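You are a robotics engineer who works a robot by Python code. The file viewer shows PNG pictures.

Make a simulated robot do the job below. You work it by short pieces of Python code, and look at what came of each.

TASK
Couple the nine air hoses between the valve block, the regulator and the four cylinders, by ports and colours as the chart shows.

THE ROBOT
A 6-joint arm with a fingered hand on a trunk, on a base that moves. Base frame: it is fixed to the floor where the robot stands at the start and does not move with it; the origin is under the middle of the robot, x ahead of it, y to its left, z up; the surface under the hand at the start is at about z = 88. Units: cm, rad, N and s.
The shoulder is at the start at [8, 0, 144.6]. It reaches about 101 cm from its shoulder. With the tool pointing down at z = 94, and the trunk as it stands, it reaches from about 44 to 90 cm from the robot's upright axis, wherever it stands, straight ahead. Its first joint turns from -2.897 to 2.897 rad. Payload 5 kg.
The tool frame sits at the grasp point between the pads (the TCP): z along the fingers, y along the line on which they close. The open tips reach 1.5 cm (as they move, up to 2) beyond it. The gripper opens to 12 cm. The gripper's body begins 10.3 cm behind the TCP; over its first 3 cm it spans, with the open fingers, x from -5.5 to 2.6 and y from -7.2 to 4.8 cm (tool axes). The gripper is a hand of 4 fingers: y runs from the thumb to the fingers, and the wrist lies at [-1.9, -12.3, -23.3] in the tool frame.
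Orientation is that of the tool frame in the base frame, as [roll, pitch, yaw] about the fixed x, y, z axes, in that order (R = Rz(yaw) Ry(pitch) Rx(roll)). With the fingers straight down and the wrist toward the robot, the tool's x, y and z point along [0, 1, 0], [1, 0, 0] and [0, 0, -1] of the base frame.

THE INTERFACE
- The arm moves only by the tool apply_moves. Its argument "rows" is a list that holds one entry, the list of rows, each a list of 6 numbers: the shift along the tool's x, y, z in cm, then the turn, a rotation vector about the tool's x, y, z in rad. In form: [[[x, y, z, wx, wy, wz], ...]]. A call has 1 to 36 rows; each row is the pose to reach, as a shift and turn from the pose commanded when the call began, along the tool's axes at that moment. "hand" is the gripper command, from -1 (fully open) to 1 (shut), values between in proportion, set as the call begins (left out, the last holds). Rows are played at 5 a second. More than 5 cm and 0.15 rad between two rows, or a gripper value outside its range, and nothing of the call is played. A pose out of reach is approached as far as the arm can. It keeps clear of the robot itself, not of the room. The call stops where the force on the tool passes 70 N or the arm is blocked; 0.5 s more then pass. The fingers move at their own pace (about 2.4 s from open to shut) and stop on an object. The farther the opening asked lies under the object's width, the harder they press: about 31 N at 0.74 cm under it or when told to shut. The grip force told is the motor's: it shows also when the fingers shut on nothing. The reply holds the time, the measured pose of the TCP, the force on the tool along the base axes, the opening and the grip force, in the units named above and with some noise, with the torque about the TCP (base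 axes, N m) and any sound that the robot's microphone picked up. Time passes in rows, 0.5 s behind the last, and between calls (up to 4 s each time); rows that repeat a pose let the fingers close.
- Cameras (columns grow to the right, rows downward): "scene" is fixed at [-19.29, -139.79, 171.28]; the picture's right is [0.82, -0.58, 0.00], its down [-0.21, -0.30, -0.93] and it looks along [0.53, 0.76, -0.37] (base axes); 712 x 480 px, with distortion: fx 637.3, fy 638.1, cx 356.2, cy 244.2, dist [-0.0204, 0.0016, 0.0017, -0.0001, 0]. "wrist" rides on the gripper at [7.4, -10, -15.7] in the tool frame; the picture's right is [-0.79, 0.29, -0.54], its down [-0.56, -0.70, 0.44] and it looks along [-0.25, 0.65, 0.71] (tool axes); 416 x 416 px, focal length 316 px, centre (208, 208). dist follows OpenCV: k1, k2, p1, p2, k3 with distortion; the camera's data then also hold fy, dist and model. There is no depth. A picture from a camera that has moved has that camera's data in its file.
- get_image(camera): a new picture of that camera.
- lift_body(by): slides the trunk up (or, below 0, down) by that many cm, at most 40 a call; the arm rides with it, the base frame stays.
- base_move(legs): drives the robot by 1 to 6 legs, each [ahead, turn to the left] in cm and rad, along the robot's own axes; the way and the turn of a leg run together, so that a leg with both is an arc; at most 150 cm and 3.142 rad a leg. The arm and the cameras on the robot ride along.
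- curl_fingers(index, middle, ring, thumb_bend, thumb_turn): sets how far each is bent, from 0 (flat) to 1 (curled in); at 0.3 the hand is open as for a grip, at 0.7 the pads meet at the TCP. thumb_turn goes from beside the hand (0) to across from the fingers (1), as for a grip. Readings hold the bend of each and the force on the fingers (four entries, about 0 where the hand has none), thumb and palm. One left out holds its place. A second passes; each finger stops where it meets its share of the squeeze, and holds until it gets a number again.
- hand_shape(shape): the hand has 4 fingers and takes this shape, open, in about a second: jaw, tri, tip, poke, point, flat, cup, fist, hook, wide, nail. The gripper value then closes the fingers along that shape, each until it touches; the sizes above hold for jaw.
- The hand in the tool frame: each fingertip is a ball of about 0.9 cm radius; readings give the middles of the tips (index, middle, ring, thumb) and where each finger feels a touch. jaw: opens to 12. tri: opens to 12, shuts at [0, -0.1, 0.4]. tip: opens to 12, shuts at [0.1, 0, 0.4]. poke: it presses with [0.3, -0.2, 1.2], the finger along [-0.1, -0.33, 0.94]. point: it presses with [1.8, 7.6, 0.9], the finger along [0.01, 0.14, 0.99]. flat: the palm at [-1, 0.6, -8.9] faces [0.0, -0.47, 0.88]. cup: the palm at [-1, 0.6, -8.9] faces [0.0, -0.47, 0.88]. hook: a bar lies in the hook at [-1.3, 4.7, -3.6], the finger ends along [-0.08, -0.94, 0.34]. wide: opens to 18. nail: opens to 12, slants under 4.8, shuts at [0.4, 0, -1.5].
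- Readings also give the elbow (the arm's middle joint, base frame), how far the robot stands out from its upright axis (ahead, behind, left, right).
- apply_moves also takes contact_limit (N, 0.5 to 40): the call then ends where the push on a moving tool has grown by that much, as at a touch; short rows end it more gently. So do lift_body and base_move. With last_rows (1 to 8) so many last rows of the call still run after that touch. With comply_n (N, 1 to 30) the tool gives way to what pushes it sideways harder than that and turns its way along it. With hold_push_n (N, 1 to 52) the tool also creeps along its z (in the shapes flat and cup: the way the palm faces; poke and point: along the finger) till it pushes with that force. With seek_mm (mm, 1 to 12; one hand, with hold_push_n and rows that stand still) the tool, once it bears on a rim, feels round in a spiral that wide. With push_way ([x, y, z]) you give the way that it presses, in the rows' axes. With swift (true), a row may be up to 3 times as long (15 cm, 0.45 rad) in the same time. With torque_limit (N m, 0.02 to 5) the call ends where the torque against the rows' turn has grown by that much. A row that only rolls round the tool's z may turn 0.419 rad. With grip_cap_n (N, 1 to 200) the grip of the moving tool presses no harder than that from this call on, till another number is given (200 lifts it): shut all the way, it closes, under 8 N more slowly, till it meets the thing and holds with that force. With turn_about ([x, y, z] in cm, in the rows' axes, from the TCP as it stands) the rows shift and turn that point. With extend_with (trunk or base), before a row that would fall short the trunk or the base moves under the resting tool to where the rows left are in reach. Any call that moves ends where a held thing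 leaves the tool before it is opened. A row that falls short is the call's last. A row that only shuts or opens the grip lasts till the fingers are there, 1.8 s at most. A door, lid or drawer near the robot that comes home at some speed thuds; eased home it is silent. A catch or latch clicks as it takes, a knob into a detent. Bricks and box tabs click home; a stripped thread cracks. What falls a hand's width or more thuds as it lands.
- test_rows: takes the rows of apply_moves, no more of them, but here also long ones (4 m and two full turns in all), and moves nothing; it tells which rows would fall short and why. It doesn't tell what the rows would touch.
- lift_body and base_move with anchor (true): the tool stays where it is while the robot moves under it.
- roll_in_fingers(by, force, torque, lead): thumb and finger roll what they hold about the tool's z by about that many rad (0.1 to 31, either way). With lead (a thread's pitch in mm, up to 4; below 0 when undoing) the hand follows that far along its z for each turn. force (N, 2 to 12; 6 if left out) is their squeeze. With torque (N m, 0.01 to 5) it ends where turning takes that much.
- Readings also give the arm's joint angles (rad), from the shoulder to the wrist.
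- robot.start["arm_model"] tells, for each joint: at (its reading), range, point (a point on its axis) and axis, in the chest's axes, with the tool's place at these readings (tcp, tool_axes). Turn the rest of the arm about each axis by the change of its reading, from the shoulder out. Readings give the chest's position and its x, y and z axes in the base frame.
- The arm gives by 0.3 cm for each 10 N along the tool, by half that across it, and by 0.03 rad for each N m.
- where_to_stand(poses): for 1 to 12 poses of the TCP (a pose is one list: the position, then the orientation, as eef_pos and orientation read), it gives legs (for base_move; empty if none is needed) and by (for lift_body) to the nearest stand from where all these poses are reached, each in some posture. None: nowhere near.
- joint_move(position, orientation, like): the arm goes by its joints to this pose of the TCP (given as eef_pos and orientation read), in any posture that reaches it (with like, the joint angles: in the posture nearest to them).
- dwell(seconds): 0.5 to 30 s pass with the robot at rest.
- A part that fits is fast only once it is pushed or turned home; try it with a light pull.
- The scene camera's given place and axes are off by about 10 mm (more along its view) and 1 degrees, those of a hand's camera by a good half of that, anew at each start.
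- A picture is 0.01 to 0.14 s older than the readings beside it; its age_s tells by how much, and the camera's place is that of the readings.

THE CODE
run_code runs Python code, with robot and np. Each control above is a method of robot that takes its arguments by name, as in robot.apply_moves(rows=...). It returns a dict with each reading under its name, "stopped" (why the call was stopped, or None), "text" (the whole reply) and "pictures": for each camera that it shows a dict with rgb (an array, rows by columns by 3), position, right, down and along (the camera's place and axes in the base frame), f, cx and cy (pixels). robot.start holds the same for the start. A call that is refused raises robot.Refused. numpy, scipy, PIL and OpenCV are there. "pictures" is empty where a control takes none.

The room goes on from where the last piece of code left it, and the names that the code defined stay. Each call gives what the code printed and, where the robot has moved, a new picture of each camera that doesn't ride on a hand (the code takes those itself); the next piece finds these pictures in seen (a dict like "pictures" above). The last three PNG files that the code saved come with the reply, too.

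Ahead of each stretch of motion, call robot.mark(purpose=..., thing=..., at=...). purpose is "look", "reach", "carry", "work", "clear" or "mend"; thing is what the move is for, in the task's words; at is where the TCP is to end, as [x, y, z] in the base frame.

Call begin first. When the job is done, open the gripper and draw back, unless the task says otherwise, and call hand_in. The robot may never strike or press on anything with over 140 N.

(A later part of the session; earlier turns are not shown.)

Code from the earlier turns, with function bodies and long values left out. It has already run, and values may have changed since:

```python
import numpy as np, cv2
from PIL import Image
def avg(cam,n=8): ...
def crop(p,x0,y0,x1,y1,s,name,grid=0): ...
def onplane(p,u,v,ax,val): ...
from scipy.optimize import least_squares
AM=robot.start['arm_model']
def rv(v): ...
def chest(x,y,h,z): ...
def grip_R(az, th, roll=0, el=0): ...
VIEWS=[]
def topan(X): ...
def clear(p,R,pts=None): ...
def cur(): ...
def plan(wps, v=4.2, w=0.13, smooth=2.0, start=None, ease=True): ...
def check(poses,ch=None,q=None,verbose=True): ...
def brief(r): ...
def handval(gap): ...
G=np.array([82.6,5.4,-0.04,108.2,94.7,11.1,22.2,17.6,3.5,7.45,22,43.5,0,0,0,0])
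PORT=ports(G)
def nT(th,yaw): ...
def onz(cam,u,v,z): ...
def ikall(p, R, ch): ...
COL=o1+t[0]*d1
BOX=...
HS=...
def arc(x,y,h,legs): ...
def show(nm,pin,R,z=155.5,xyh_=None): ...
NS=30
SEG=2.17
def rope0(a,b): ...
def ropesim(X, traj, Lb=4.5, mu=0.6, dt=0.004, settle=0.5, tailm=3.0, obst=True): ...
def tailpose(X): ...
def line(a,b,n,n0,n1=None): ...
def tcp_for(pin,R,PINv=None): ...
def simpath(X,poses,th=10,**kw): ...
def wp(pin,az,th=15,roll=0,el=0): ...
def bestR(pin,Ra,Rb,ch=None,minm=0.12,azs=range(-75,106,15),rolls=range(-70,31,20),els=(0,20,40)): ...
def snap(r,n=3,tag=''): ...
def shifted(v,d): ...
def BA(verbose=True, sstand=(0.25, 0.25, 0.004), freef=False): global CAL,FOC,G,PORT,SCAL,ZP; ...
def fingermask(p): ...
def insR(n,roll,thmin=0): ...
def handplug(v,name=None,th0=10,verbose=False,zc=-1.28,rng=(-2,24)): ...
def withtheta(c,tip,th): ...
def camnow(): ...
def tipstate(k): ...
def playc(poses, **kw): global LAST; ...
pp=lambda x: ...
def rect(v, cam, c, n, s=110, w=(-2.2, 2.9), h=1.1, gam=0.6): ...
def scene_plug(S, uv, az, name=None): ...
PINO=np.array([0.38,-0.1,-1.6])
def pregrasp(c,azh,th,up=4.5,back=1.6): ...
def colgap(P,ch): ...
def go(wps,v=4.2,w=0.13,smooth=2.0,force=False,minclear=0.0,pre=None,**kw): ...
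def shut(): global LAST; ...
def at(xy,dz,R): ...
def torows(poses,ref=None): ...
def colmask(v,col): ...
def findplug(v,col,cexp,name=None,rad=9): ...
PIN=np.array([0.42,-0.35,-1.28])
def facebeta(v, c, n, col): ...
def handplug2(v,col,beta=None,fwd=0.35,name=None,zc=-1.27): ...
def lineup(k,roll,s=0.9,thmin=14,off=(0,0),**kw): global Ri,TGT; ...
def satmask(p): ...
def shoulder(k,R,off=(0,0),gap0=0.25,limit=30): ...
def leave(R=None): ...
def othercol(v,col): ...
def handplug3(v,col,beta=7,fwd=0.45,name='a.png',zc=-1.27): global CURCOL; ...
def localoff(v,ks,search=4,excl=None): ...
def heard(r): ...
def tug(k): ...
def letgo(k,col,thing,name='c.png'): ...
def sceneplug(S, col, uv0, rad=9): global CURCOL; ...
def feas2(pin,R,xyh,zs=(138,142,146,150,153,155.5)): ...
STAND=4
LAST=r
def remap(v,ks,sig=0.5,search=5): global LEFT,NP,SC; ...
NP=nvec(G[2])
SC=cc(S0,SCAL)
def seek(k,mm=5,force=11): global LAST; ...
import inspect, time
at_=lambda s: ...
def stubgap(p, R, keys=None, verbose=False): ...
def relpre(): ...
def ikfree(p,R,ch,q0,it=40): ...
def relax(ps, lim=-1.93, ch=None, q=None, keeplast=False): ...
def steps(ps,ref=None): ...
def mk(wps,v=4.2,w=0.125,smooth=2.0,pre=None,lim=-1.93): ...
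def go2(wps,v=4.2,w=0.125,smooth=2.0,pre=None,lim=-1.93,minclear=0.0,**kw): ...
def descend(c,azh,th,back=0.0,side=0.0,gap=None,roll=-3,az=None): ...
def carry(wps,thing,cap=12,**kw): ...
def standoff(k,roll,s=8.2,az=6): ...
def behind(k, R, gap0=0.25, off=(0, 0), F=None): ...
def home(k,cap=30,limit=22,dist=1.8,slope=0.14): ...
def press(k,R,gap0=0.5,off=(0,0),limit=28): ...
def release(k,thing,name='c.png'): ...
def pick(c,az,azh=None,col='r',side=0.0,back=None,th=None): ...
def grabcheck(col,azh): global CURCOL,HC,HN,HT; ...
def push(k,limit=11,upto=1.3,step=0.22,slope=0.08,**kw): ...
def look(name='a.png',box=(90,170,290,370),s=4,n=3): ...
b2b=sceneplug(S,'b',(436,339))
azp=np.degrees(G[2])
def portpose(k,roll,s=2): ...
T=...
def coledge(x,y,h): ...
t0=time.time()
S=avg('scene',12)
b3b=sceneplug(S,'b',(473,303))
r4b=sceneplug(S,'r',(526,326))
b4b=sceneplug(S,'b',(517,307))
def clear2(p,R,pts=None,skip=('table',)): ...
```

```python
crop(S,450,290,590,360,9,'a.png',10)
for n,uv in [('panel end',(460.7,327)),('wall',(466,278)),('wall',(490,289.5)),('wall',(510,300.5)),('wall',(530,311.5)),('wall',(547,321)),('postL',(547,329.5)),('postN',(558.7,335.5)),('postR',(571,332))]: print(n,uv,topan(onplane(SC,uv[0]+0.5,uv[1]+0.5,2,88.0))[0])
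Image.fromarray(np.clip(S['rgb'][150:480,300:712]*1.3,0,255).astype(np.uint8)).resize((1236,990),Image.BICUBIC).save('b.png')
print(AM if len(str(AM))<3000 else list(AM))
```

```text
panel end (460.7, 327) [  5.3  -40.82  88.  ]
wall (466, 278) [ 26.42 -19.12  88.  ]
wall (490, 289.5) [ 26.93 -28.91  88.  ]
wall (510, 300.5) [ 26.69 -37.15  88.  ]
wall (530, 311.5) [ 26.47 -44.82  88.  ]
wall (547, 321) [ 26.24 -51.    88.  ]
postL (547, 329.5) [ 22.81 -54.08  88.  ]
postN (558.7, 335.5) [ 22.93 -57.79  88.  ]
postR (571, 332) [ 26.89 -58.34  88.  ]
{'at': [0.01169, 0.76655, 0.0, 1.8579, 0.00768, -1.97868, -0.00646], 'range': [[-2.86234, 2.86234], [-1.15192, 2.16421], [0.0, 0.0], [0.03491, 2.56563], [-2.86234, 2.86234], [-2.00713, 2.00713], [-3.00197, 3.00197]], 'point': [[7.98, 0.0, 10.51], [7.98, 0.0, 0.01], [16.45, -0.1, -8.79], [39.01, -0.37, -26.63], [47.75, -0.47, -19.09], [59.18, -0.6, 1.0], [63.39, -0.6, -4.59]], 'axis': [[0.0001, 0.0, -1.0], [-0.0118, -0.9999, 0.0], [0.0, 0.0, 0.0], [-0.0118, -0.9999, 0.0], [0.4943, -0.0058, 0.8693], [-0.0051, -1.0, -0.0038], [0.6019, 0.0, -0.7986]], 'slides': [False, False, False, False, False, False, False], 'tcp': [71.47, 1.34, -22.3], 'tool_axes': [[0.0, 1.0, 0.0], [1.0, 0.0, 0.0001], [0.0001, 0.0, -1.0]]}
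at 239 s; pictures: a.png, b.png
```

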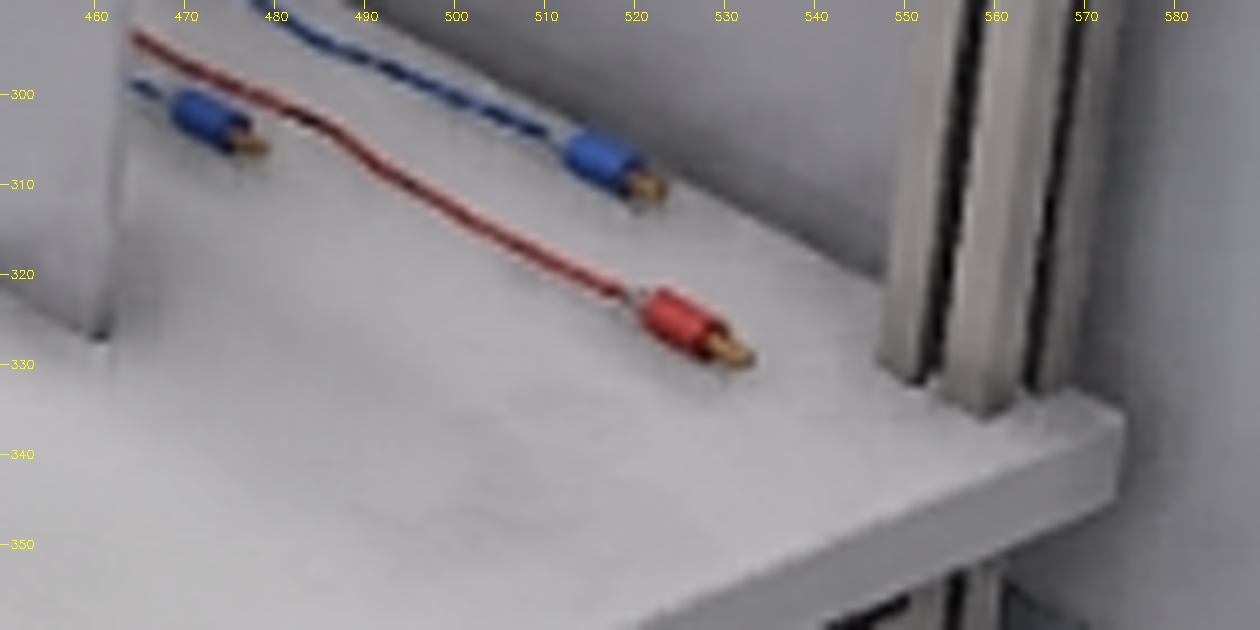

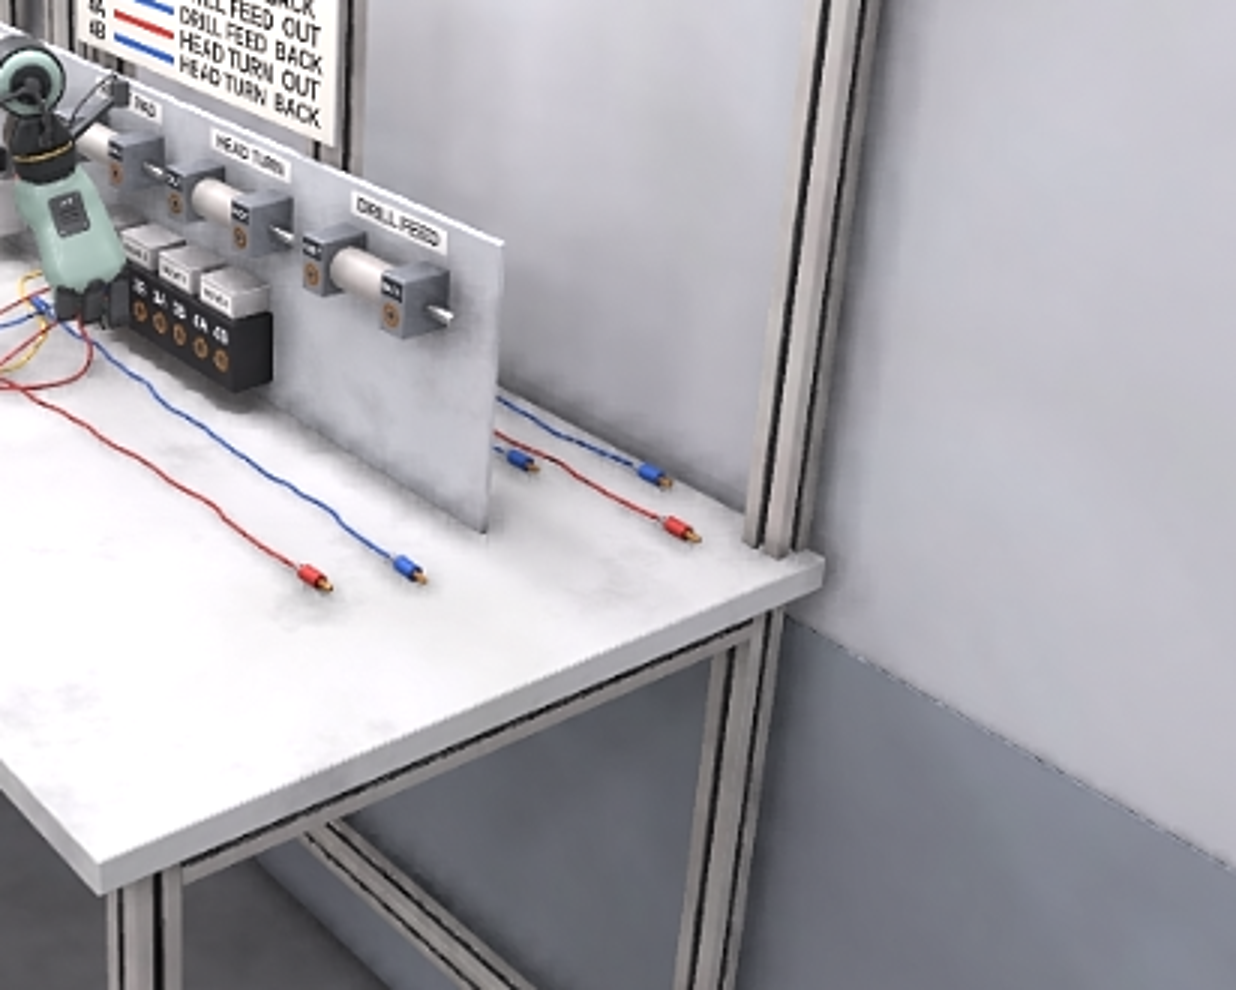

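```python
crop(S,340,400,520,480,7,'a.png',20)
for uv in [(386,437),(405,456),(427,479)]: print(uv,topan(onplane(SC,*uv,2,0.0))[0])
# the wall's colour line: which height and depth would make it level and parallel to the table
for z in (60,70,80,90,100):
    print(z,[topan(onplane(SC,*uv,2,z))[0][:2] for uv in [(565,357),(640,398.5),(710,437.5),(5,164),(40,160)]])
print([ (v.get('tag'),v['position'].round(0).tolist()) for v in VIEWS][:40])
```

```text
(386, 437) [27.44 23.66  0.  ]
(405, 456) [27.13 10.29  0.  ]
(427, 479) [26.47 -4.32  0.  ]
60 [array([ 54.3 , -36.76]), array([ 54.74, -63.6 ]), array([ 54.99, -84.3 ]), array([-70.87, 343.3 ]), array([-48.75, 340.69])]
70 [array([ 40.76, -46.93]), array([ 41.17, -71.33]), array([ 41.4 , -90.15]), array([-73.03, 298.61]), array([-52.93, 296.24])]
80 [array([ 27.23, -57.1 ]), array([ 27.59, -79.06]), array([ 27.8, -96. ]), array([-75.2 , 253.92]), array([-57.1 , 251.78])]
90 [array([ 13.69, -67.26]), array([ 14.01, -86.79]), array([  14.2 , -101.85]), array([-77.37, 209.23]), array([-61.28, 207.33])]
100 [array([  0.16, -77.43]), array([  0.44, -94.52]), array([   0.6, -107.7]), array([-79.53, 164.54]), array([-65.45, 162.88])]
[('start', [61.0, 9.0, 138.0]), ('base1', [51.0, 66.0, 138.0]), ('y17', [65.0, 48.0, 121.0]), ('y7', [65.0, 52.0, 112.0]), ('y2', [65.0, 55.0, 109.0]), ('ytouch', [65.0, 55.0, 107.0]), ('ypre', [67.0, 55.0, 108.0]), ('yshut', [67.0, 55.0, 108.0]), ('reg6', [67.0, 56.0, 111.0]), ('nail1', [65.0, 58.0, 108.0]), ('nail2', [65.0, 59.0, 105.0]), ('nail3', [64.0, 59.0, 104.0]), ('nail4', [64.0, 59.0, 107.0]), ('nail5', [64.0, 59.0, 108.0]), ('y_up', [64.0, 59.0, 118.0]), ('reg10', [74.0, 59.0, 112.0]), ('reg1', [81.0, 58.0, 109.0]), ('reg0', [86.0, 59.0, 109.0]), ('reg2', [85.0, 59.0, 109.0]), ('reg00',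 [87.0, 58.0, 109.0]), ('reg01', [87.0, 59.0, 109.0]), ('reg02', [86.0, 59.0, 109.0]), ('reg03', [87.0, 59.0, 109.0]), ('reg04', [87.0, 59.0, 109.0]), ('regdone', [75.0, 55.0, 118.0]), ('yb_pre', [65.0, 17.0, 114.0]), ('yb_pre', [62.0, -4.0, 108.0]), ('yb_dn', [63.0, -2.0, 103.0]), ('yb_set', [50.0, -3.0, 103.0]), ('yb_pre2', [72.0, 4.0, 108.0]), ('yb_dn2', [72.0, -9.0, 104.0]), ('P9', [78.0, 29.0, 113.0]), ('P1', [83.0, 27.0, 112.0]), ('P0', [85.0, 27.0, 112.0]), ('P2', [86.0, 27.0, 112.0]), ('P3', [81.0, 26.0, 114.0]), ('P4', [84.0, 27.0, 111.0]), ('P5', [80.0, 25.0, 114.0]), ('r2a_pre', [48.0, 21.0, 108.0]), ('1A9', [78.0, 24.0, 113.0])]
at 239 s; pictures: a.png
```

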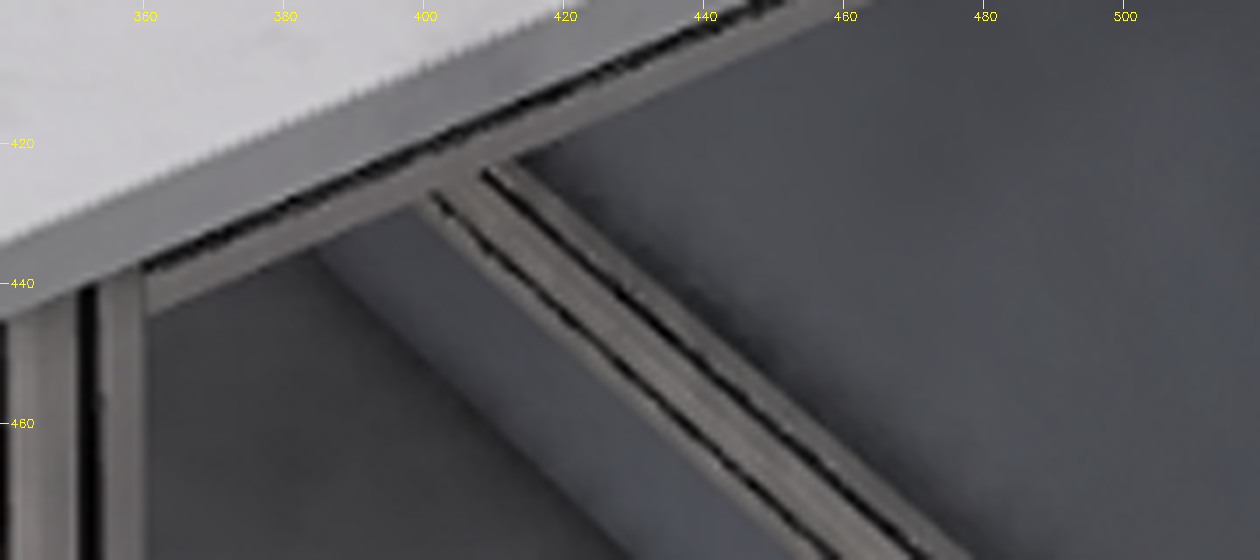

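```python
BOX['post']=([22.8,-58.3,88],[27,-54,250]); BOX['panel']=([5,-41.1,88],[6.2,51,115]); BOX['rod']=([1.8,-39.5,107.3],[3.2,-35,108.7])
BL=np.array([v[0] for k,v in BOX.items() if k!='table'],float); BH=np.array([v[1] for k,v in BOX.items() if k!='table'],float); BN=[k for k in BOX if k!='table']
HCc=np.array([x[0] for x in HS],float); HRr=np.array([x[1] for x in HS])
def clr(p,R,pts=None):
    C=p+HCc@R.T; rr=HRr; nm=[x[2] for x in HS]
    if pts is not None:
        s=np.linspace(0,1,9)[:,None]; C=np.vstack([C,pts[2]*(1-s)+pts[4]*s]); rr=np.r_[rr,np.where(s[:,0]<0.3,6.2,4.6)]; nm=nm+['fore']*9
    Cp=topan(C); d=np.linalg.norm(np.maximum(np.maximum(BL[None]-Cp[:,None],Cp[:,None]-BH[None]),0),axis=2)-rr[:,None]; i=np.unravel_index(d.argmin(),d.shape)
    return round(float(d.min()),1),nm[i[0]],BN[i[1]]
cands={}
for n,x in(('b3b',b3b),('r4b',r4b),('b4b',b4b)):
    o=[]
    for azh in range(-180,180,10):
        sk=(azh-x[1]+90)%180-90
        if abs(sk)>50: continue
        for th in(-45,-30,-15,0,15,25):
            for roll in(-12,-3,8):
                R=grip_R(azh,th,roll); p=x[0]+[0,0,0.15]-R@PINO; c=clr(p,R)
                if c[0]>0.0: o.append((c,azh,round(sk),th,roll))
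    cands[n]=o; print(n,len(o))
    for sk in(10,20,30,40,50):
        print('  skew<=',sk,sorted([y for y in o if abs(y[2])<=sk],reverse=True)[:3])
```

```text
b3b 28
  skew<= 10 []
  skew<= 20 [((0.4, 'wrist', 'wall'), -110, -12, -30, 8)]
  skew<= 30 [((1.8, 'palm2', 'panel'), -120, -22, -30, 8), ((1.1, 'palm2', 'panel'), -70, 28, 25, 8), ((1.0, 'wrist', 'post'), -120, -22, -45, 8)]
  skew<= 40 [((1.8, 'palm2', 'panel'), -120, -22, -30, 8), ((1.8, 'palm2', 'panel'), -130, -32, -30, 8), ((1.5, 'wrist', 'wall'), -130, -32, -15, 8)]
  skew<= 50 [((3.0, 'wrist', 'wall'), -140, -42, -15, 8), ((2.3, 'palm2', 'wall'), 40, -42, -45, 8), ((1.8, 'palm2', 'panel'), -120, -22, -30, 8)]
r4b 63
  skew<= 10 [((0.6, 'palm2', 'post'), 80, -6, 15, -12), ((0.5, 'ring0', 'post'), 80, -6, 25, -12)]
  skew<= 20 [((0.7, 'index1', 'post'), 70, -16, 25, -12), ((0.6, 'ringk', 'post'), 70, -16, -45, 8), ((0.6, 'palm2', 'post'), 80, -6, 15, -12)]
  skew<= 30 [((1.5, 'ringk', 'post'), 110, 24, -30, -12), ((1.2, 'ring0', 'post'), 60, -26, -45, -3), ((0.7, 'thumb1', 'post'), -120, -26, -45, 8)]
  skew<= 40 [((2.9, 'hbase', 'panel'), 120, 34, -45, -12), ((2.1, 'ringk', 'post'), 120, 34, -30, -3), ((1.9, 'ringk', 'post'), 120, 34, -30, -12)]
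  skew<= 50 [((3.6, 'ringd', 'post'), 130, 44, -45, -3), ((3.4, 'ringk', 'post'), 130, 44, -45, -12), ((2.9, 'hbase', 'panel'), 120, 34, -45, -12)]
b4b 0
  skew<= 10 []
  skew<= 20 []
  skew<= 30 []
  skew<= 40 []
  skew<= 50 []
at 239 s; pictures: none, as the robot has not moved
```

```python
def solve(p,R,st,zs=(120,126,132,138,144,150,155.5)):
    b=None
    for z in zs:
        ch=chest(*st,z)
        for m,q,P in ikall(p,R,ch):
            if q[5]>0: continue
            c=clr(p,R,P); m2=min(m,q[3]-0.3,(colgap(P,ch)-4.3)/15,(P[2][2]-96)/15); sc=min(m2*15,c[0])
            if b is None or sc>b[0]: b=(round(sc,1),round(float(m2),2),c,z,q.round(2))
    return b
t0=time.time()
for st in [(28,-12,-0.2),(38,-95,0.6),(66,-95,1.2)]:
    print(st)
    for n,x in(('b3b',b3b),('r4b',r4b)):
        o=[]
        for c,azh,sk,th,roll in cands[n]:
            if c[0]<0.5: continue
            R=grip_R(azh,th,roll); p=x[0]+[0,0,0.15]-R@PINO; s=solve(p,R,st)
            if s and s[0]>0.3: o.append((s[0],azh,sk,th,roll,s[1:4]))
        print(' ',n)
        for y in sorted(o,key=lambda y:-(y[0]-abs(y[2])/20))[:6]: print('     ',y)
print(time.time()-t0)
```

```text
(28, -12, -0.2)
  b3b
      (np.float64(0.7), -140, -42, -45, -3, (0.05, (1.0, 'fore', 'rod'), 132))
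  r4b
      (3.6, 130, 44, -45, -3, (0.42, (3.6, 'ringd', 'post'), 138))
      (2.9, 120, 34, -45, -12, (0.34, (2.9, 'hbase', 'panel'), 138))
      (3.4, 130, 44, -45, -12, (0.39, (3.4, 'ringk', 'post'), 138))
      (2.1, 120, 34, -30, -3, (0.2, (2.1, 'ringk', 'post'), 132))
      (1.5, 110, 24, -30, -12, (0.43, (1.5, 'ringk', 'post'), 138))
      (0.6, 80, -6, 15, -12, (0.28, (0.6, 'palm2', 'post'), 132))
(38, -95, 0.6)
  b3b
      (1.8, -130, -32, -30, 8, (0.33, (1.8, 'palm2', 'panel'), 120))
      (1.0, -120, -22, -45, 8, (0.39, (1.0, 'wrist', 'post'), 120))
      (1.8, -140, -42, -30, 8, (0.51, (1.8, 'palm2', 'panel'), 120))
      (1.5, -140, -42, -45, -12, (0.31, (1.5, 'wrist', 'post'), 126))
      (1.5, -140, -42, -30, -3, (0.48, (1.5, 'wrist', 'post'), 120))
      (1.3, -140, -42, -45, -3, (0.33, (1.3, 'palm2', 'panel'), 126))
  r4b
      (3.6, 130, 44, -45, -3, (0.61, (3.6, 'ringd', 'post'), 138))
      (2.9, 120, 34, -45, -12, (0.25, (2.9, 'hbase', 'panel'), 132))
      (3.4, 130, 44, -45, -12, (0.5, (3.4, 'ringk', 'post'), 138))
      (2.1, 120, 34, -30, -3, (0.31, (2.1, 'ringk', 'post'), 132))
      (1.5, 110, 24, -30, -12, (0.28, (1.5, 'ringk', 'post'), 132))
      (0.6, 80, -6, 15, -12, (0.07, (0.6, 'palm2', 'post'), 132))
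(66, -95, 1.2)
  b3b
      (3.0, -140, -42, -15, 8, (0.32, (3.0, 'wrist', 'wall'), 132))
      (1.8, -120, -22, -30, 8, (0.2, (1.8, 'palm2', 'panel'), 132))
      (1.8, -130, -32, -30, 8, (0.14, (1.8, 'palm2', 'panel'), 132))
      (1.5, -130, -32, -15, 8, (0.33, (1.5, 'wrist', 'wall'), 132))
      (1.0, -120, -22, -45, 8, (0.35, (1.0, 'wrist', 'post'), 138))
      (1.8, -140, -42, -30, 8, (0.43, (1.8, 'palm2', 'panel'), 138))
  r4b
      (3.6, 130, 44, -45, -3, (0.55, (3.6, 'ringd', 'post'), 144))
      (2.9, 120, 34, -45, -12, (0.2, (2.9, 'hbase', 'panel'), 138))
      (3.4, 130, 44, -45, -12, (0.54, (3.4, 'ringk', 'post'), 144))
      (2.1, 120, 34, -30, -3, (0.19, (2.1, 'ringk', 'post'), 138))
      (1.5, 110, 24, -30, -12, (0.2, (1.5, 'ringk', 'post'), 138))
      (0.6, 80, -6, 15, -12, (0.1, (0.6, 'palm2', 'post'), 138))
7.043491840362549
at 239 s; pictures: none, as the robot has not moved
```

```python
T={'b2bB':([76.1,-37.3,89],grip_R(85,0,-3)),'pull':([47,-60,94],grip_R(60,0,0)),'b2a':([72,0,89],grip_R(70,18,-3)),'b2b2':([48,-45,89],grip_R(-100,18,-3)),
   '2B':portpose('2B',33),'3A':portpose('3A',33),'LPb':portpose('LPb',30),'LPbso':portpose('LPb',30,8),'RPb':portpose('RPb',20),'RPbso':portpose('RPb',20,8),'LPo':portpose('LPo',30),'LPoso':portpose('LPo',30,8),'DFo':portpose('DFo',5),'b1a':([58.2,66,89],grip_R(80,18,-3)),'r1a':([47.3,56,89],grip_R(85,18,-3))}
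for st in [(16,8,0.3),(14,6,0.15),(12,4,0.15),(14,0,0.15),(14,6,-0.1),(14,6,0.5),(10,8,0.15)]:
    o={}
    for n,(p,R) in T.items():
        f=feas2(p,R,st,zs=(128,135,142,149,155.5)); o[n]=(f[0],int(f[1])) if f else None
    print(st,o)
```

```text
(16, 8, 0.3) {'b2bB': (0.6, 135), 'pull': (0.5, 135), 'b2a': (0.69, 155), 'b2b2': (0.11, 142), '2B': (0.57, 155), '3A': (0.58, 155), 'LPb': (0.24, 155), 'LPbso': (0.14, 155), 'RPb': (0.17, 155), 'RPbso': (0.1, 155), 'LPo': (0.36, 155), 'LPoso': (0.23, 155), 'DFo': (0.48, 155), 'b1a': (0.72, 149), 'r1a': (0.72, 155)}
(14, 6, 0.15) {'b2bB': (0.57, 142), 'pull': (0.56, 135), 'b2a': (0.71, 155), 'b2b2': (0.22, 149), '2B': (0.59, 155), '3A': (0.59, 155), 'LPb': (0.29, 155), 'LPbso': (0.18, 155), 'RPb': (0.19, 155), 'RPbso': (0.1, 155), 'LPo': (0.3, 149), 'LPoso': (0.31, 155), 'DFo': (0.46, 155), 'b1a': (0.72, 142), 'r1a': (0.75, 155)}
(12, 4, 0.15) {'b2bB': (0.57, 142), 'pull': (0.62, 142), 'b2a': (0.75, 155), 'b2b2': (0.22, 149), '2B': (0.61, 155), '3A': (0.62, 155), 'LPb': (0.36, 155), 'LPbso': (0.23, 155), 'RPb': (0.21, 155), 'RPbso': (0.12, 155), 'LPo': (0.25, 142), 'LPoso': (0.39, 155), 'DFo': (0.46, 155), 'b1a': (0.64, 142), 'r1a': (0.79, 155)}
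(14, 0, 0.15) {'b2bB': (0.74, 142), 'pull': (0.67, 149), 'b2a': (0.68, 155), 'b2b2': (0.17, 155), '2B': (0.58, 155), '3A': (0.58, 155), 'LPb': (0.36, 155), 'LPbso': (0.23, 155), 'RPb': (0.18, 155), 'RPbso': (0.09, 155), 'LPo': (0.23, 142), 'LPoso': (0.29, 155), 'DFo': (0.4, 155), 'b1a': (0.55, 135), 'r1a': (0.75, 149)}
(14, 6, -0.1) {'b2bB': (0.66, 142), 'pull': (0.64, 142), 'b2a': (0.7, 155), 'b2b2': (0.19, 149), '2B': (0.59, 155), '3A': (0.59, 155), 'LPb': (0.31, 155), 'LPbso': (0.19, 155), 'RPb': (0.18, 155), 'RPbso': (0.1, 155), 'LPo': (0.34, 149), 'LPoso': (0.34, 155), 'DFo': (0.44, 155), 'b1a': (0.68, 142), 'r1a': (0.69, 155)}
(14, 6, 0.5) {'b2bB': (0.6, 135), 'pull': (0.36, 135), 'b2a': (0.72, 155), 'b2b2': (0.12, 142), '2B': (0.6, 155), '3A': (0.61, 155), 'LPb': (0.29, 155), 'LPbso': (0.18, 155), 'RPb': (0.21, 155), 'RPbso': (0.13, 155), 'LPo': (0.37, 155), 'LPoso': (0.29, 155), 'DFo': (0.5, 155), 'b1a': (0.65, 149), 'r1a': (0.78, 155)}
(10, 8, 0.15) {'b2bB': (0.5, 135), 'pull': (0.52, 128), 'b2a': (0.83, 155), 'b2b2': (0.15, 142), '2B': (0.65, 155), '3A': (0.66, 155), 'LPb': (0.37, 155), 'LPbso': (0.24, 155), 'RPb': (0.25, 155), 'RPbso': (0.16, 155), 'LPo': (0.3, 149), 'LPoso': (0.37, 155), 'DFo': (0.53, 155), 'b1a': (0.71, 142), 'r1a': (0.76, 155)}
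at 239 s; pictures: none, as the robot has not moved
```

```python
x0,y0,h0=LAST['robot x, y, heading']
f=lambda v:np.r_[np.array(arc(x0,y0,h0,[[-4,v[0]],[v[1],0],[-3,v[2]]]))-[14,0.5,0.1]]
o=least_squares(f,[0.9,-20,-1.1]); legs=[[-4,float(o.x[0])],[float(o.x[1]),0],[-3,float(o.x[2])]]; print(legs)
wps=[wp([73,12,101],5,18,24),wp([66,8,104],25,16,8)]
robot.mark(purpose="clear",thing="red hose at 2A",at=list(wps[-1][0]))
r=go2(wps,hand=handval(2.6))
p,R=cur(); q=np.array(r['joint angles'])
# what the hand sweeps while the base turns
loc=rv([0,0,-h0])@(p-[x0,y0,0]); Rl=rv([0,0,-h0])@R; worst=[]
for i in range(3):
    for s in np.linspace(0,1,7):
        x,y,h=arc(x0,y0,h0,legs[:i]+[[legs[i][0]*s,legs[i][1]*s]]); P=rv([0,0,h])@loc+[x,y,0]; worst.append((clr(P,rv([0,0,h])@Rl),P.round(0).tolist(),coledge(x,y,h)))
print(min(worst),min(w[2] for w in worst),worst[-1])
```

```text
[[-4, 0.9561569078590165], [-21.793801077334972, 0], [-3, -1.2211569078590165]]
lean max 0.0 last 0.0
check n=7 ikerr=0.000 jointmargin=(np.float64(0.36), 3, 6) maxstep=0.15 clear=(5.3, 'thumb1', 'valve', 0) q=[ 0.98 -0.19  0.    2.2  -0.05 -1.45  0.62]
stub (5.7, '2A', 'plug', 'thumb1')
t 241.0 pos [66.17, 7.84, 102.69] F [-0.7, 0.0, 0.2] M [-0.01, -0.01, -0.05] gap 2.66 grip 0.1 chestz 155.49 stopped: None | joints allow a turn about the tool's z of: [0.873, -2.094]
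((11.3, 'index1', 'RPb'), [69.0, 21.0, 103.0], 11.9) 6.2 ((30.6, 'index1', 'DFb'), [50.0, -28.0, 103.0], 27.6)
at 241 s; pictures: scene
```

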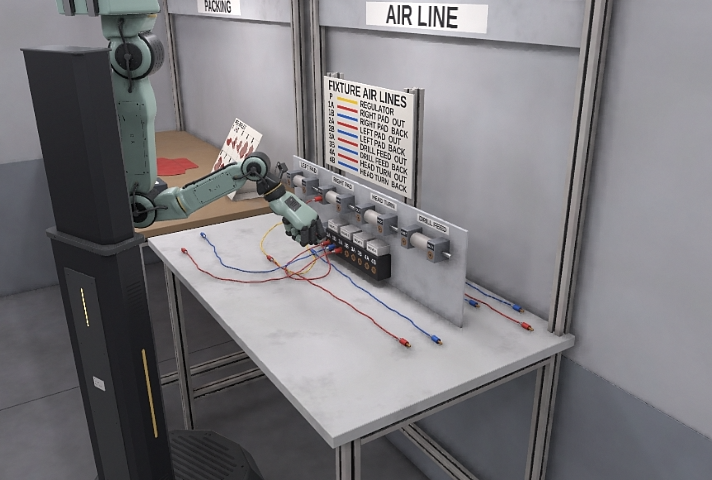

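```python
robot.mark(purpose="reach",thing="long blue hose, right plug",at=[50,-28,103])
r=robot.base_move(legs=legs); LAST=r; STAND+=1; brief(r); print(r['robot x, y, heading'],r['stands out'])
W=snap(r,4,'standM'); Image.fromarray(np.clip(W['rgb'],0,255).astype(np.uint8)).resize((832,832),Image.BICUBIC).save('a.png')
c1,az1=b2b
for z in (155.5,152,149,146):
    print(z,[ (n,(lambda f:f[0] if f else None)(feas2(*T[n],r['robot x, y, heading'],zs=(z,)))) for n in T])
```

```text
t 249.2 pos [50.35, -28.5, 102.62] F [0.5, 0.1, 1.0] M [-0.01, 0.03, -0.01] gap 2.66 grip 0.0 chestz 155.38 stopped: None | 
[14.52, -0.01, 0.114] [35.9, 29.6, 33.8, 40.2]
155.5 [('b2bB', 0.31), ('pull', 0.46), ('b2a', 0.66), ('b2b2', 0.23), ('2B', 0.58), ('3A', 0.58), ('LPb', 0.35), ('LPbso', 0.22), ('RPb', 0.17), ('RPbso', 0.08), ('LPo', None), ('LPoso', 0.3), ('DFo', 0.39), ('b1a', None), ('r1a', 0.67)]
152 [('b2bB', 0.49), ('pull', 0.6), ('b2a', 0.65), ('b2b2', 0.18), ('2B', 0.48), ('3A', 0.48), ('LPb', 0.26), ('LPbso', 0.14), ('RPb', 0.08), ('RPbso', None), ('LPo', None), ('LPoso', 0.33), ('DFo', 0.31), ('b1a', None), ('r1a', 0.78)]
149 [('b2bB', 0.61), ('pull', 0.69), ('b2a', 0.64), ('b2b2', 0.09), ('2B', 0.39), ('3A', 0.39), ('LPb', 0.19), ('LPbso', 0.07), ('RPb', 0.02), ('RPbso', None), ('LPo', 0.06), ('LPoso', 0.25), ('DFo', 0.24), ('b1a', 0.07), ('r1a', 0.74)]
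146 [('b2bB', 0.71), ('pull', 0.68), ('b2a', 0.54), ('b2b2', 0.02), ('2B', 0.31), ('3A', 0.31), ('LPb', 0.13), ('LPbso', 0.01), ('RPb', None), ('RPbso', None), ('LPo', 0.17), ('LPoso', 0.19), ('DFo', 0.17), ('b1a', 0.27), ('r1a', 0.67)]
at 249 s; pictures: scene, a.png
```

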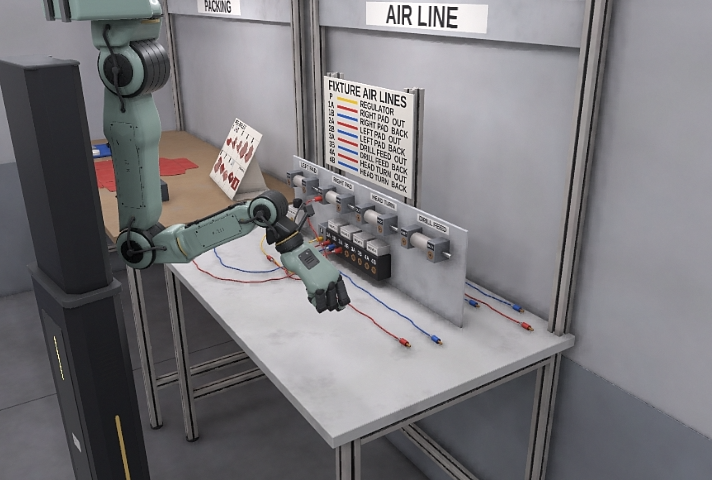

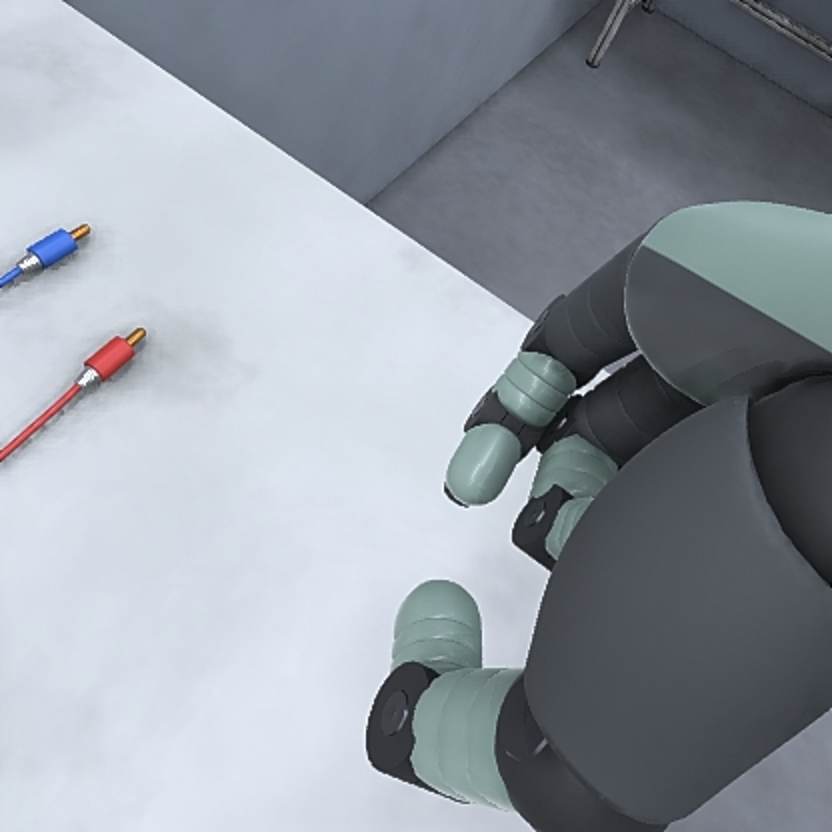

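```python
print(NS,SEG)
def lineX(a,b,bow=0):
    s=np.linspace(0,1,NS+1)[:,None]; a=np.r_[a[:2],88.3]; b=np.r_[b[:2],88.3]; return a*(1-s)+b*s
def simB(X,poses,**kw): return ropesim(X,[(p+R@PIN+1.1*R[:,0],-R[:,0]) for p,R in poses],Lb=5.5,tailm=4,**kw)
X=lineX([76.2,-36.2],[81.7,28.0]); print(np.linalg.norm(X[1]-X[0]))
g0=wp([76.1,-37.3,88.9],85,0,-3)
for wl in ([([76,-37.5,92],85),([68,-50,104],78),([50,-56,106],62),([44,-49,92],60),([44,-49,88.9],60)],
           [([76,-37.5,92],85),([68,-52,100],78),([52,-62,100],62),([45,-50,92],60),([45,-50,88.9],60)]):
    ps=plan([wp(p,a,0,-3) for p,a in wl],start=g0); Xe,tl=simB(X,ps); print(len(ps),Xe[-1],np.degrees(np.arctan2(*(Xe[-1]-Xe[-2])[1::-1])),Xe[::4,:2].round(0).tolist())
pg=pregrasp(c1,85,0,4.5,0.0)
robot.mark(purpose="reach",thing="long blue hose, right plug",at=[c1[0],c1[1],87.5])
r=go2([wp([68,-35,99],60,5,0),pg])
W=snap(r,3,'b2b'); CURCOL='b'; c,az=findplug(W,'b',c1,'b.png'); print(c,az); Image.fromarray(np.clip(W['rgb'],0,255).astype(np.uint8)).resize((832,832),Image.BICUBIC).save('a.png')
```

```text
30 2.17
2.1478387069589466
16 [77.87 -1.46 88.3 ] 57.76274175938184 [[45.0, -48.0], [51.0, -43.0], [60.0, -43.0], [67.0, -38.0], [71.0, -31.0], [71.0, -22.0], [73.0, -13.0], [76.0, -5.0]]
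16 [77.66 -3.02 88.3 ] 74.34137339066818 [[46.0, -49.0], [53.0, -45.0], [61.0, -45.0], [68.0, -41.0], [70.0, -32.0], [71.0, -24.0], [74.0, -15.0], [76.0, -7.0]]
lean max 0.0 last 0.0
check n=13 ikerr=0.000 jointmargin=(np.float64(0.39), 3, 0) maxstep=0.16 clear=(5.0, 'thumb1', 'table', 12) q=[ 0.88  0.49  0.    0.99  0.51 -0.97 -0.87]
stub (46.2, '2A', 'hose', 'cam')
t 252.2 pos [76.22, -37.65, 91.94] F [0.2, -0.3, 0.6] M [0.01, 0.0, 0.0] gap 2.66 grip 0.0 chestz 155.38 stopped: None | joints allow a turn about the tool's z of: [1.92, -0.524]
plug [ 76.5  -37.12  88.84] az -94.1 err 0.1
[ 76.5  -37.12  88.84] -94.11105947799622
at 252 s; pictures: scene, b.png, a.png
```

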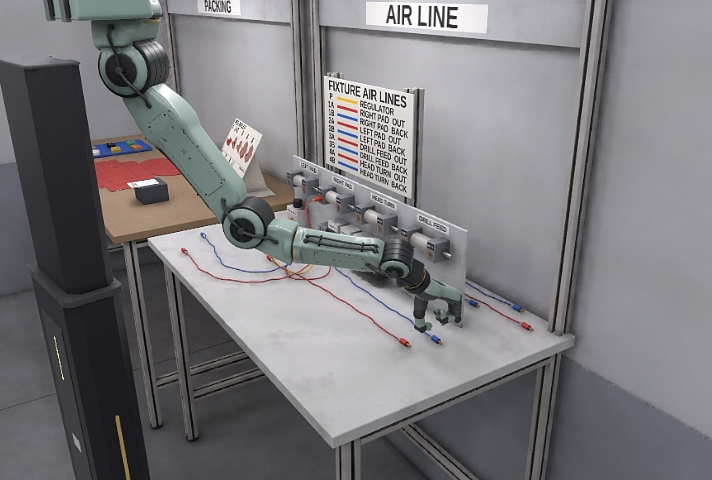

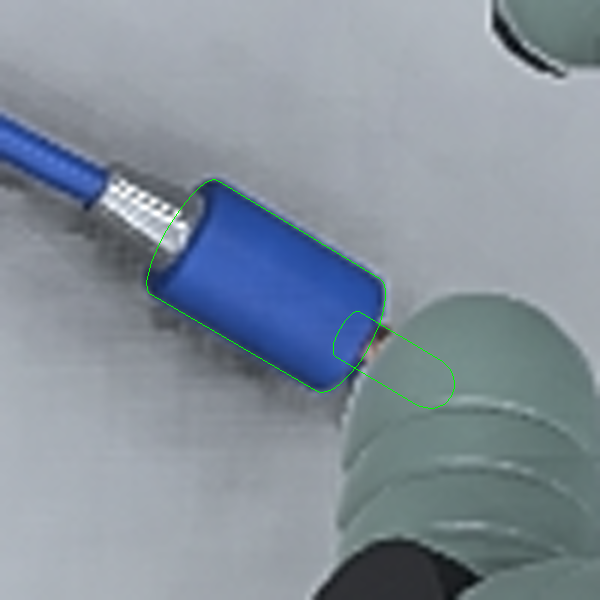

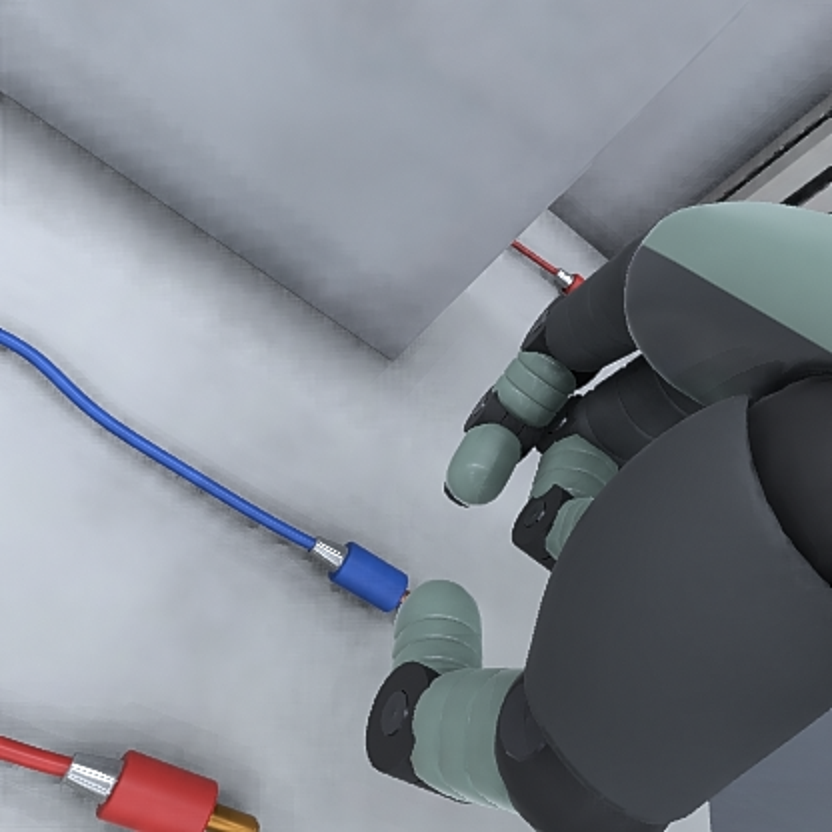

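```python
r=descend(c,az+180,0,back=-0.15); r=shut(); W=look('a.png',(130,170,330,370),3)
g0=cur(); X=lineX([76.6,-36.0],[81.7,28.2])
for wl in ([([76,-37.5,92],85),([66,-54,102],76),([50,-68,104],64),([44,-52,93],66),([44,-50,88.9],66)],
           [([76,-37.5,92],85),([60,-46,104],66),([36,-58,110],54),([42,-50,93],60),([43,-49,88.9],60)],
           [([76,-37.5,92],85),([62,-50,108],70),([42,-60,116],60),([43,-50,95],60),([43,-49,88.9],60)],
           [([76,-37.5,92],85),([66,-52,100],70),([46,-62,102],50),([36,-48,102],35),([44,-36,93],45),([44,-36,88.9],45)]):
    ps=plan([wp(p,a,0,-3) for p,a in wl],start=g0); Xe,tl=simB(X,ps); print(len(ps),Xe[-1],np.degrees(np.arctan2(*(Xe[-1]-Xe[-2])[1::-1])),Xe[::4,:2].round(0).tolist()); check(relax(ps))
```

```text
lean max 0.0 last 0.0
check n=9 ikerr=0.000 jointmargin=(np.float64(0.66), 3, 8) maxstep=0.09 clear=(0.0, 'thumb1', 'table', 8) q=[ 0.87  0.57  0.    0.69  0.61 -0.79 -1.02]
t 255.3 pos [76.44, -37.4, 87.56] F [0.3, 0.0, 0.7] M [0.0, 0.02, -0.03] gap 2.66 grip 0.0 chestz 155.38 stopped: stopped in row 9: the force on the tool changed by as much as was asked; the commanded pose now lies on the row's line, as far along as the tool got | touch: [-, -, -, [0.32, -2.42, -0.73]] ; joints allow a turn about the tool's z of: [1.745, -0.175] ; stopped in row 9: the force on the tool changed by as much as was asked; the commanded pose now lies on the row's line, as far along as the tool got
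tips [ 78.61 -37.21  89.07] [ 73.9  -36.96  89.09] want [ 76.52 -36.97  88.98]
t 257.8 pos [76.5, -37.22, 87.33] F [-1.4, 1.5, 4.8] M [0.0, 0.07, 0.01] gap 0.75 grip 5.0 chestz 155.38 stopped: None | mean force: [-0.4, 0.88, 4.29] ; touch: [[0.58, 0.35, -1.21], -, -, [0.35, -1.25, -1.24]] ; joints allow a turn about the tool's z of: [1.745, -0.175]
[[0.47, 1.07, -1.48], [-1.06, -0.33, -6.82], [-3.32, -0.64, -7.59], [0.3, -1.67, -1.71]] [5.8, 0.0, 0.1, 0.1, 7.0, 0.1]
19 [ 75.48 -10.93  88.3 ] 71.76774574955293 [[44.0, -49.0], [51.0, -46.0], [59.0, -50.0], [67.0, -48.0], [68.0, -40.0], [68.0, -31.0], [71.0, -23.0], [74.0, -15.0]]
lean max 0.0 last 0.0
check n=19 ikerr=0.000 jointmargin=(np.float64(0.67), 3, 11) maxstep=0.14 clear=(0.8, 'thumb1', 'table', 18) q=[ 1.5   0.28  0.    1.2   0.63 -1.12 -1.14]
20 [ 70.89 -11.21  88.3 ] 56.070137132870784 [[44.0, -48.0], [48.0, -41.0], [50.0, -32.0], [45.0, -34.0], [52.0, -35.0], [59.0, -29.0], [64.0, -22.0], [68.0, -15.0]]
lean max 0.0 last 0.0
check n=20 ikerr=0.000 jointmargin=(np.float64(0.47), 5, 12) maxstep=0.19 clear=(0.8, 'thumb1', 'table', 19) q=[ 1.5   0.21  0.    1.29  0.59 -1.08 -1.03]
21 [ 71.64 -14.61  88.3 ] 61.051544506549824 [[44.0, -48.0], [44.0, -40.0], [40.0, -43.0], [48.0, -45.0], [55.0, -40.0], [61.0, -33.0], [65.0, -26.0], [70.0, -18.0]]
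lean max 0.0 last 0.0
check n=21 ikerr=0.000 jointmargin=(np.float64(0.4), 5, 12) maxstep=0.16 clear=(0.8, 'thumb1', 'table', 20) q=[ 1.5   0.21  0.    1.29  0.59 -1.08 -1.03]
22 [76.02 -7.46 88.3 ] 69.1383751191951 [[45.0, -35.0], [52.0, -35.0], [56.0, -43.0], [64.0, -44.0], [66.0, -36.0], [68.0, -27.0], [71.0, -19.0], [74.0, -12.0]]
lean max 0.0 last 0.0
check n=22 ikerr=0.000 jointmargin=(np.float64(0.69), 3, 16) maxstep=0.17 clear=(0.8, 'thumb1', 'table', 21) q=[ 1.32 -0.16  0.    1.72  0.33 -0.93 -0.54]
at 258 s; pictures: scene, a.png
```

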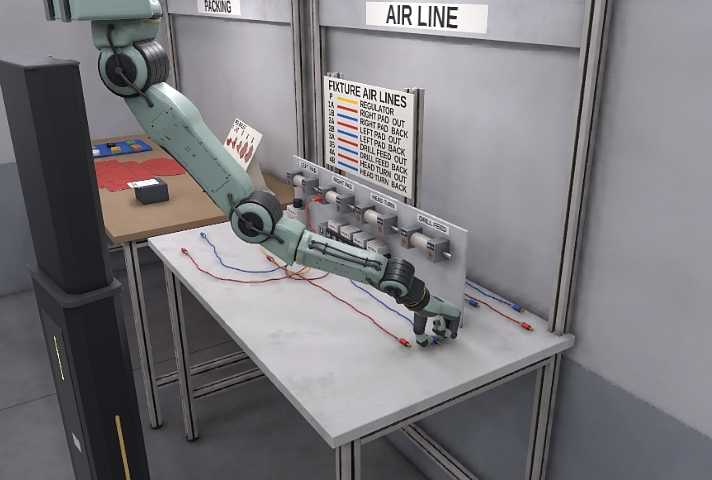

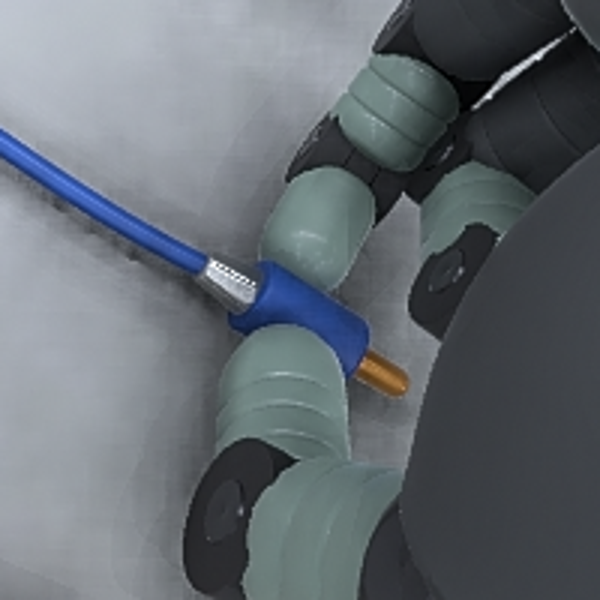

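```python
r=carry([wp([66,-49,100],76,0,-3),wp([46,-56,104],60,0,-3)],'long blue hose, pull it out from under the ports')
S=avg('scene',5); crop(S,220,200,480,440,4,'a.png',20); W=look('b.png',(0,0,416,416),2)
```

```text
lean max 0.0 last 0.0
check n=13 ikerr=0.000 jointmargin=(np.float64(0.64), 5, 12) maxstep=0.11 clear=(1.1, 'thumb1', 'table', 0) q=[ 1.47  0.41  0.    1.44  0.51 -1.37 -0.81]
stub (46.0, '2A', 'hose', 'cam')
t 261.0 pos [46.18, -56.78, 102.73] F [0.4, 0.3, -0.9] M [-0.01, 0.03, 0.01] gap 0.61 grip 11.8 chestz 155.48 stopped: None | touch: [[0.49, 0.43, -1.31], -, -, [0.36, -0.88, -1.36]] ; joints allow a turn about the tool's z of: [2.967, -1.222]
at 262 s; pictures: scene, a.png, b.png
```

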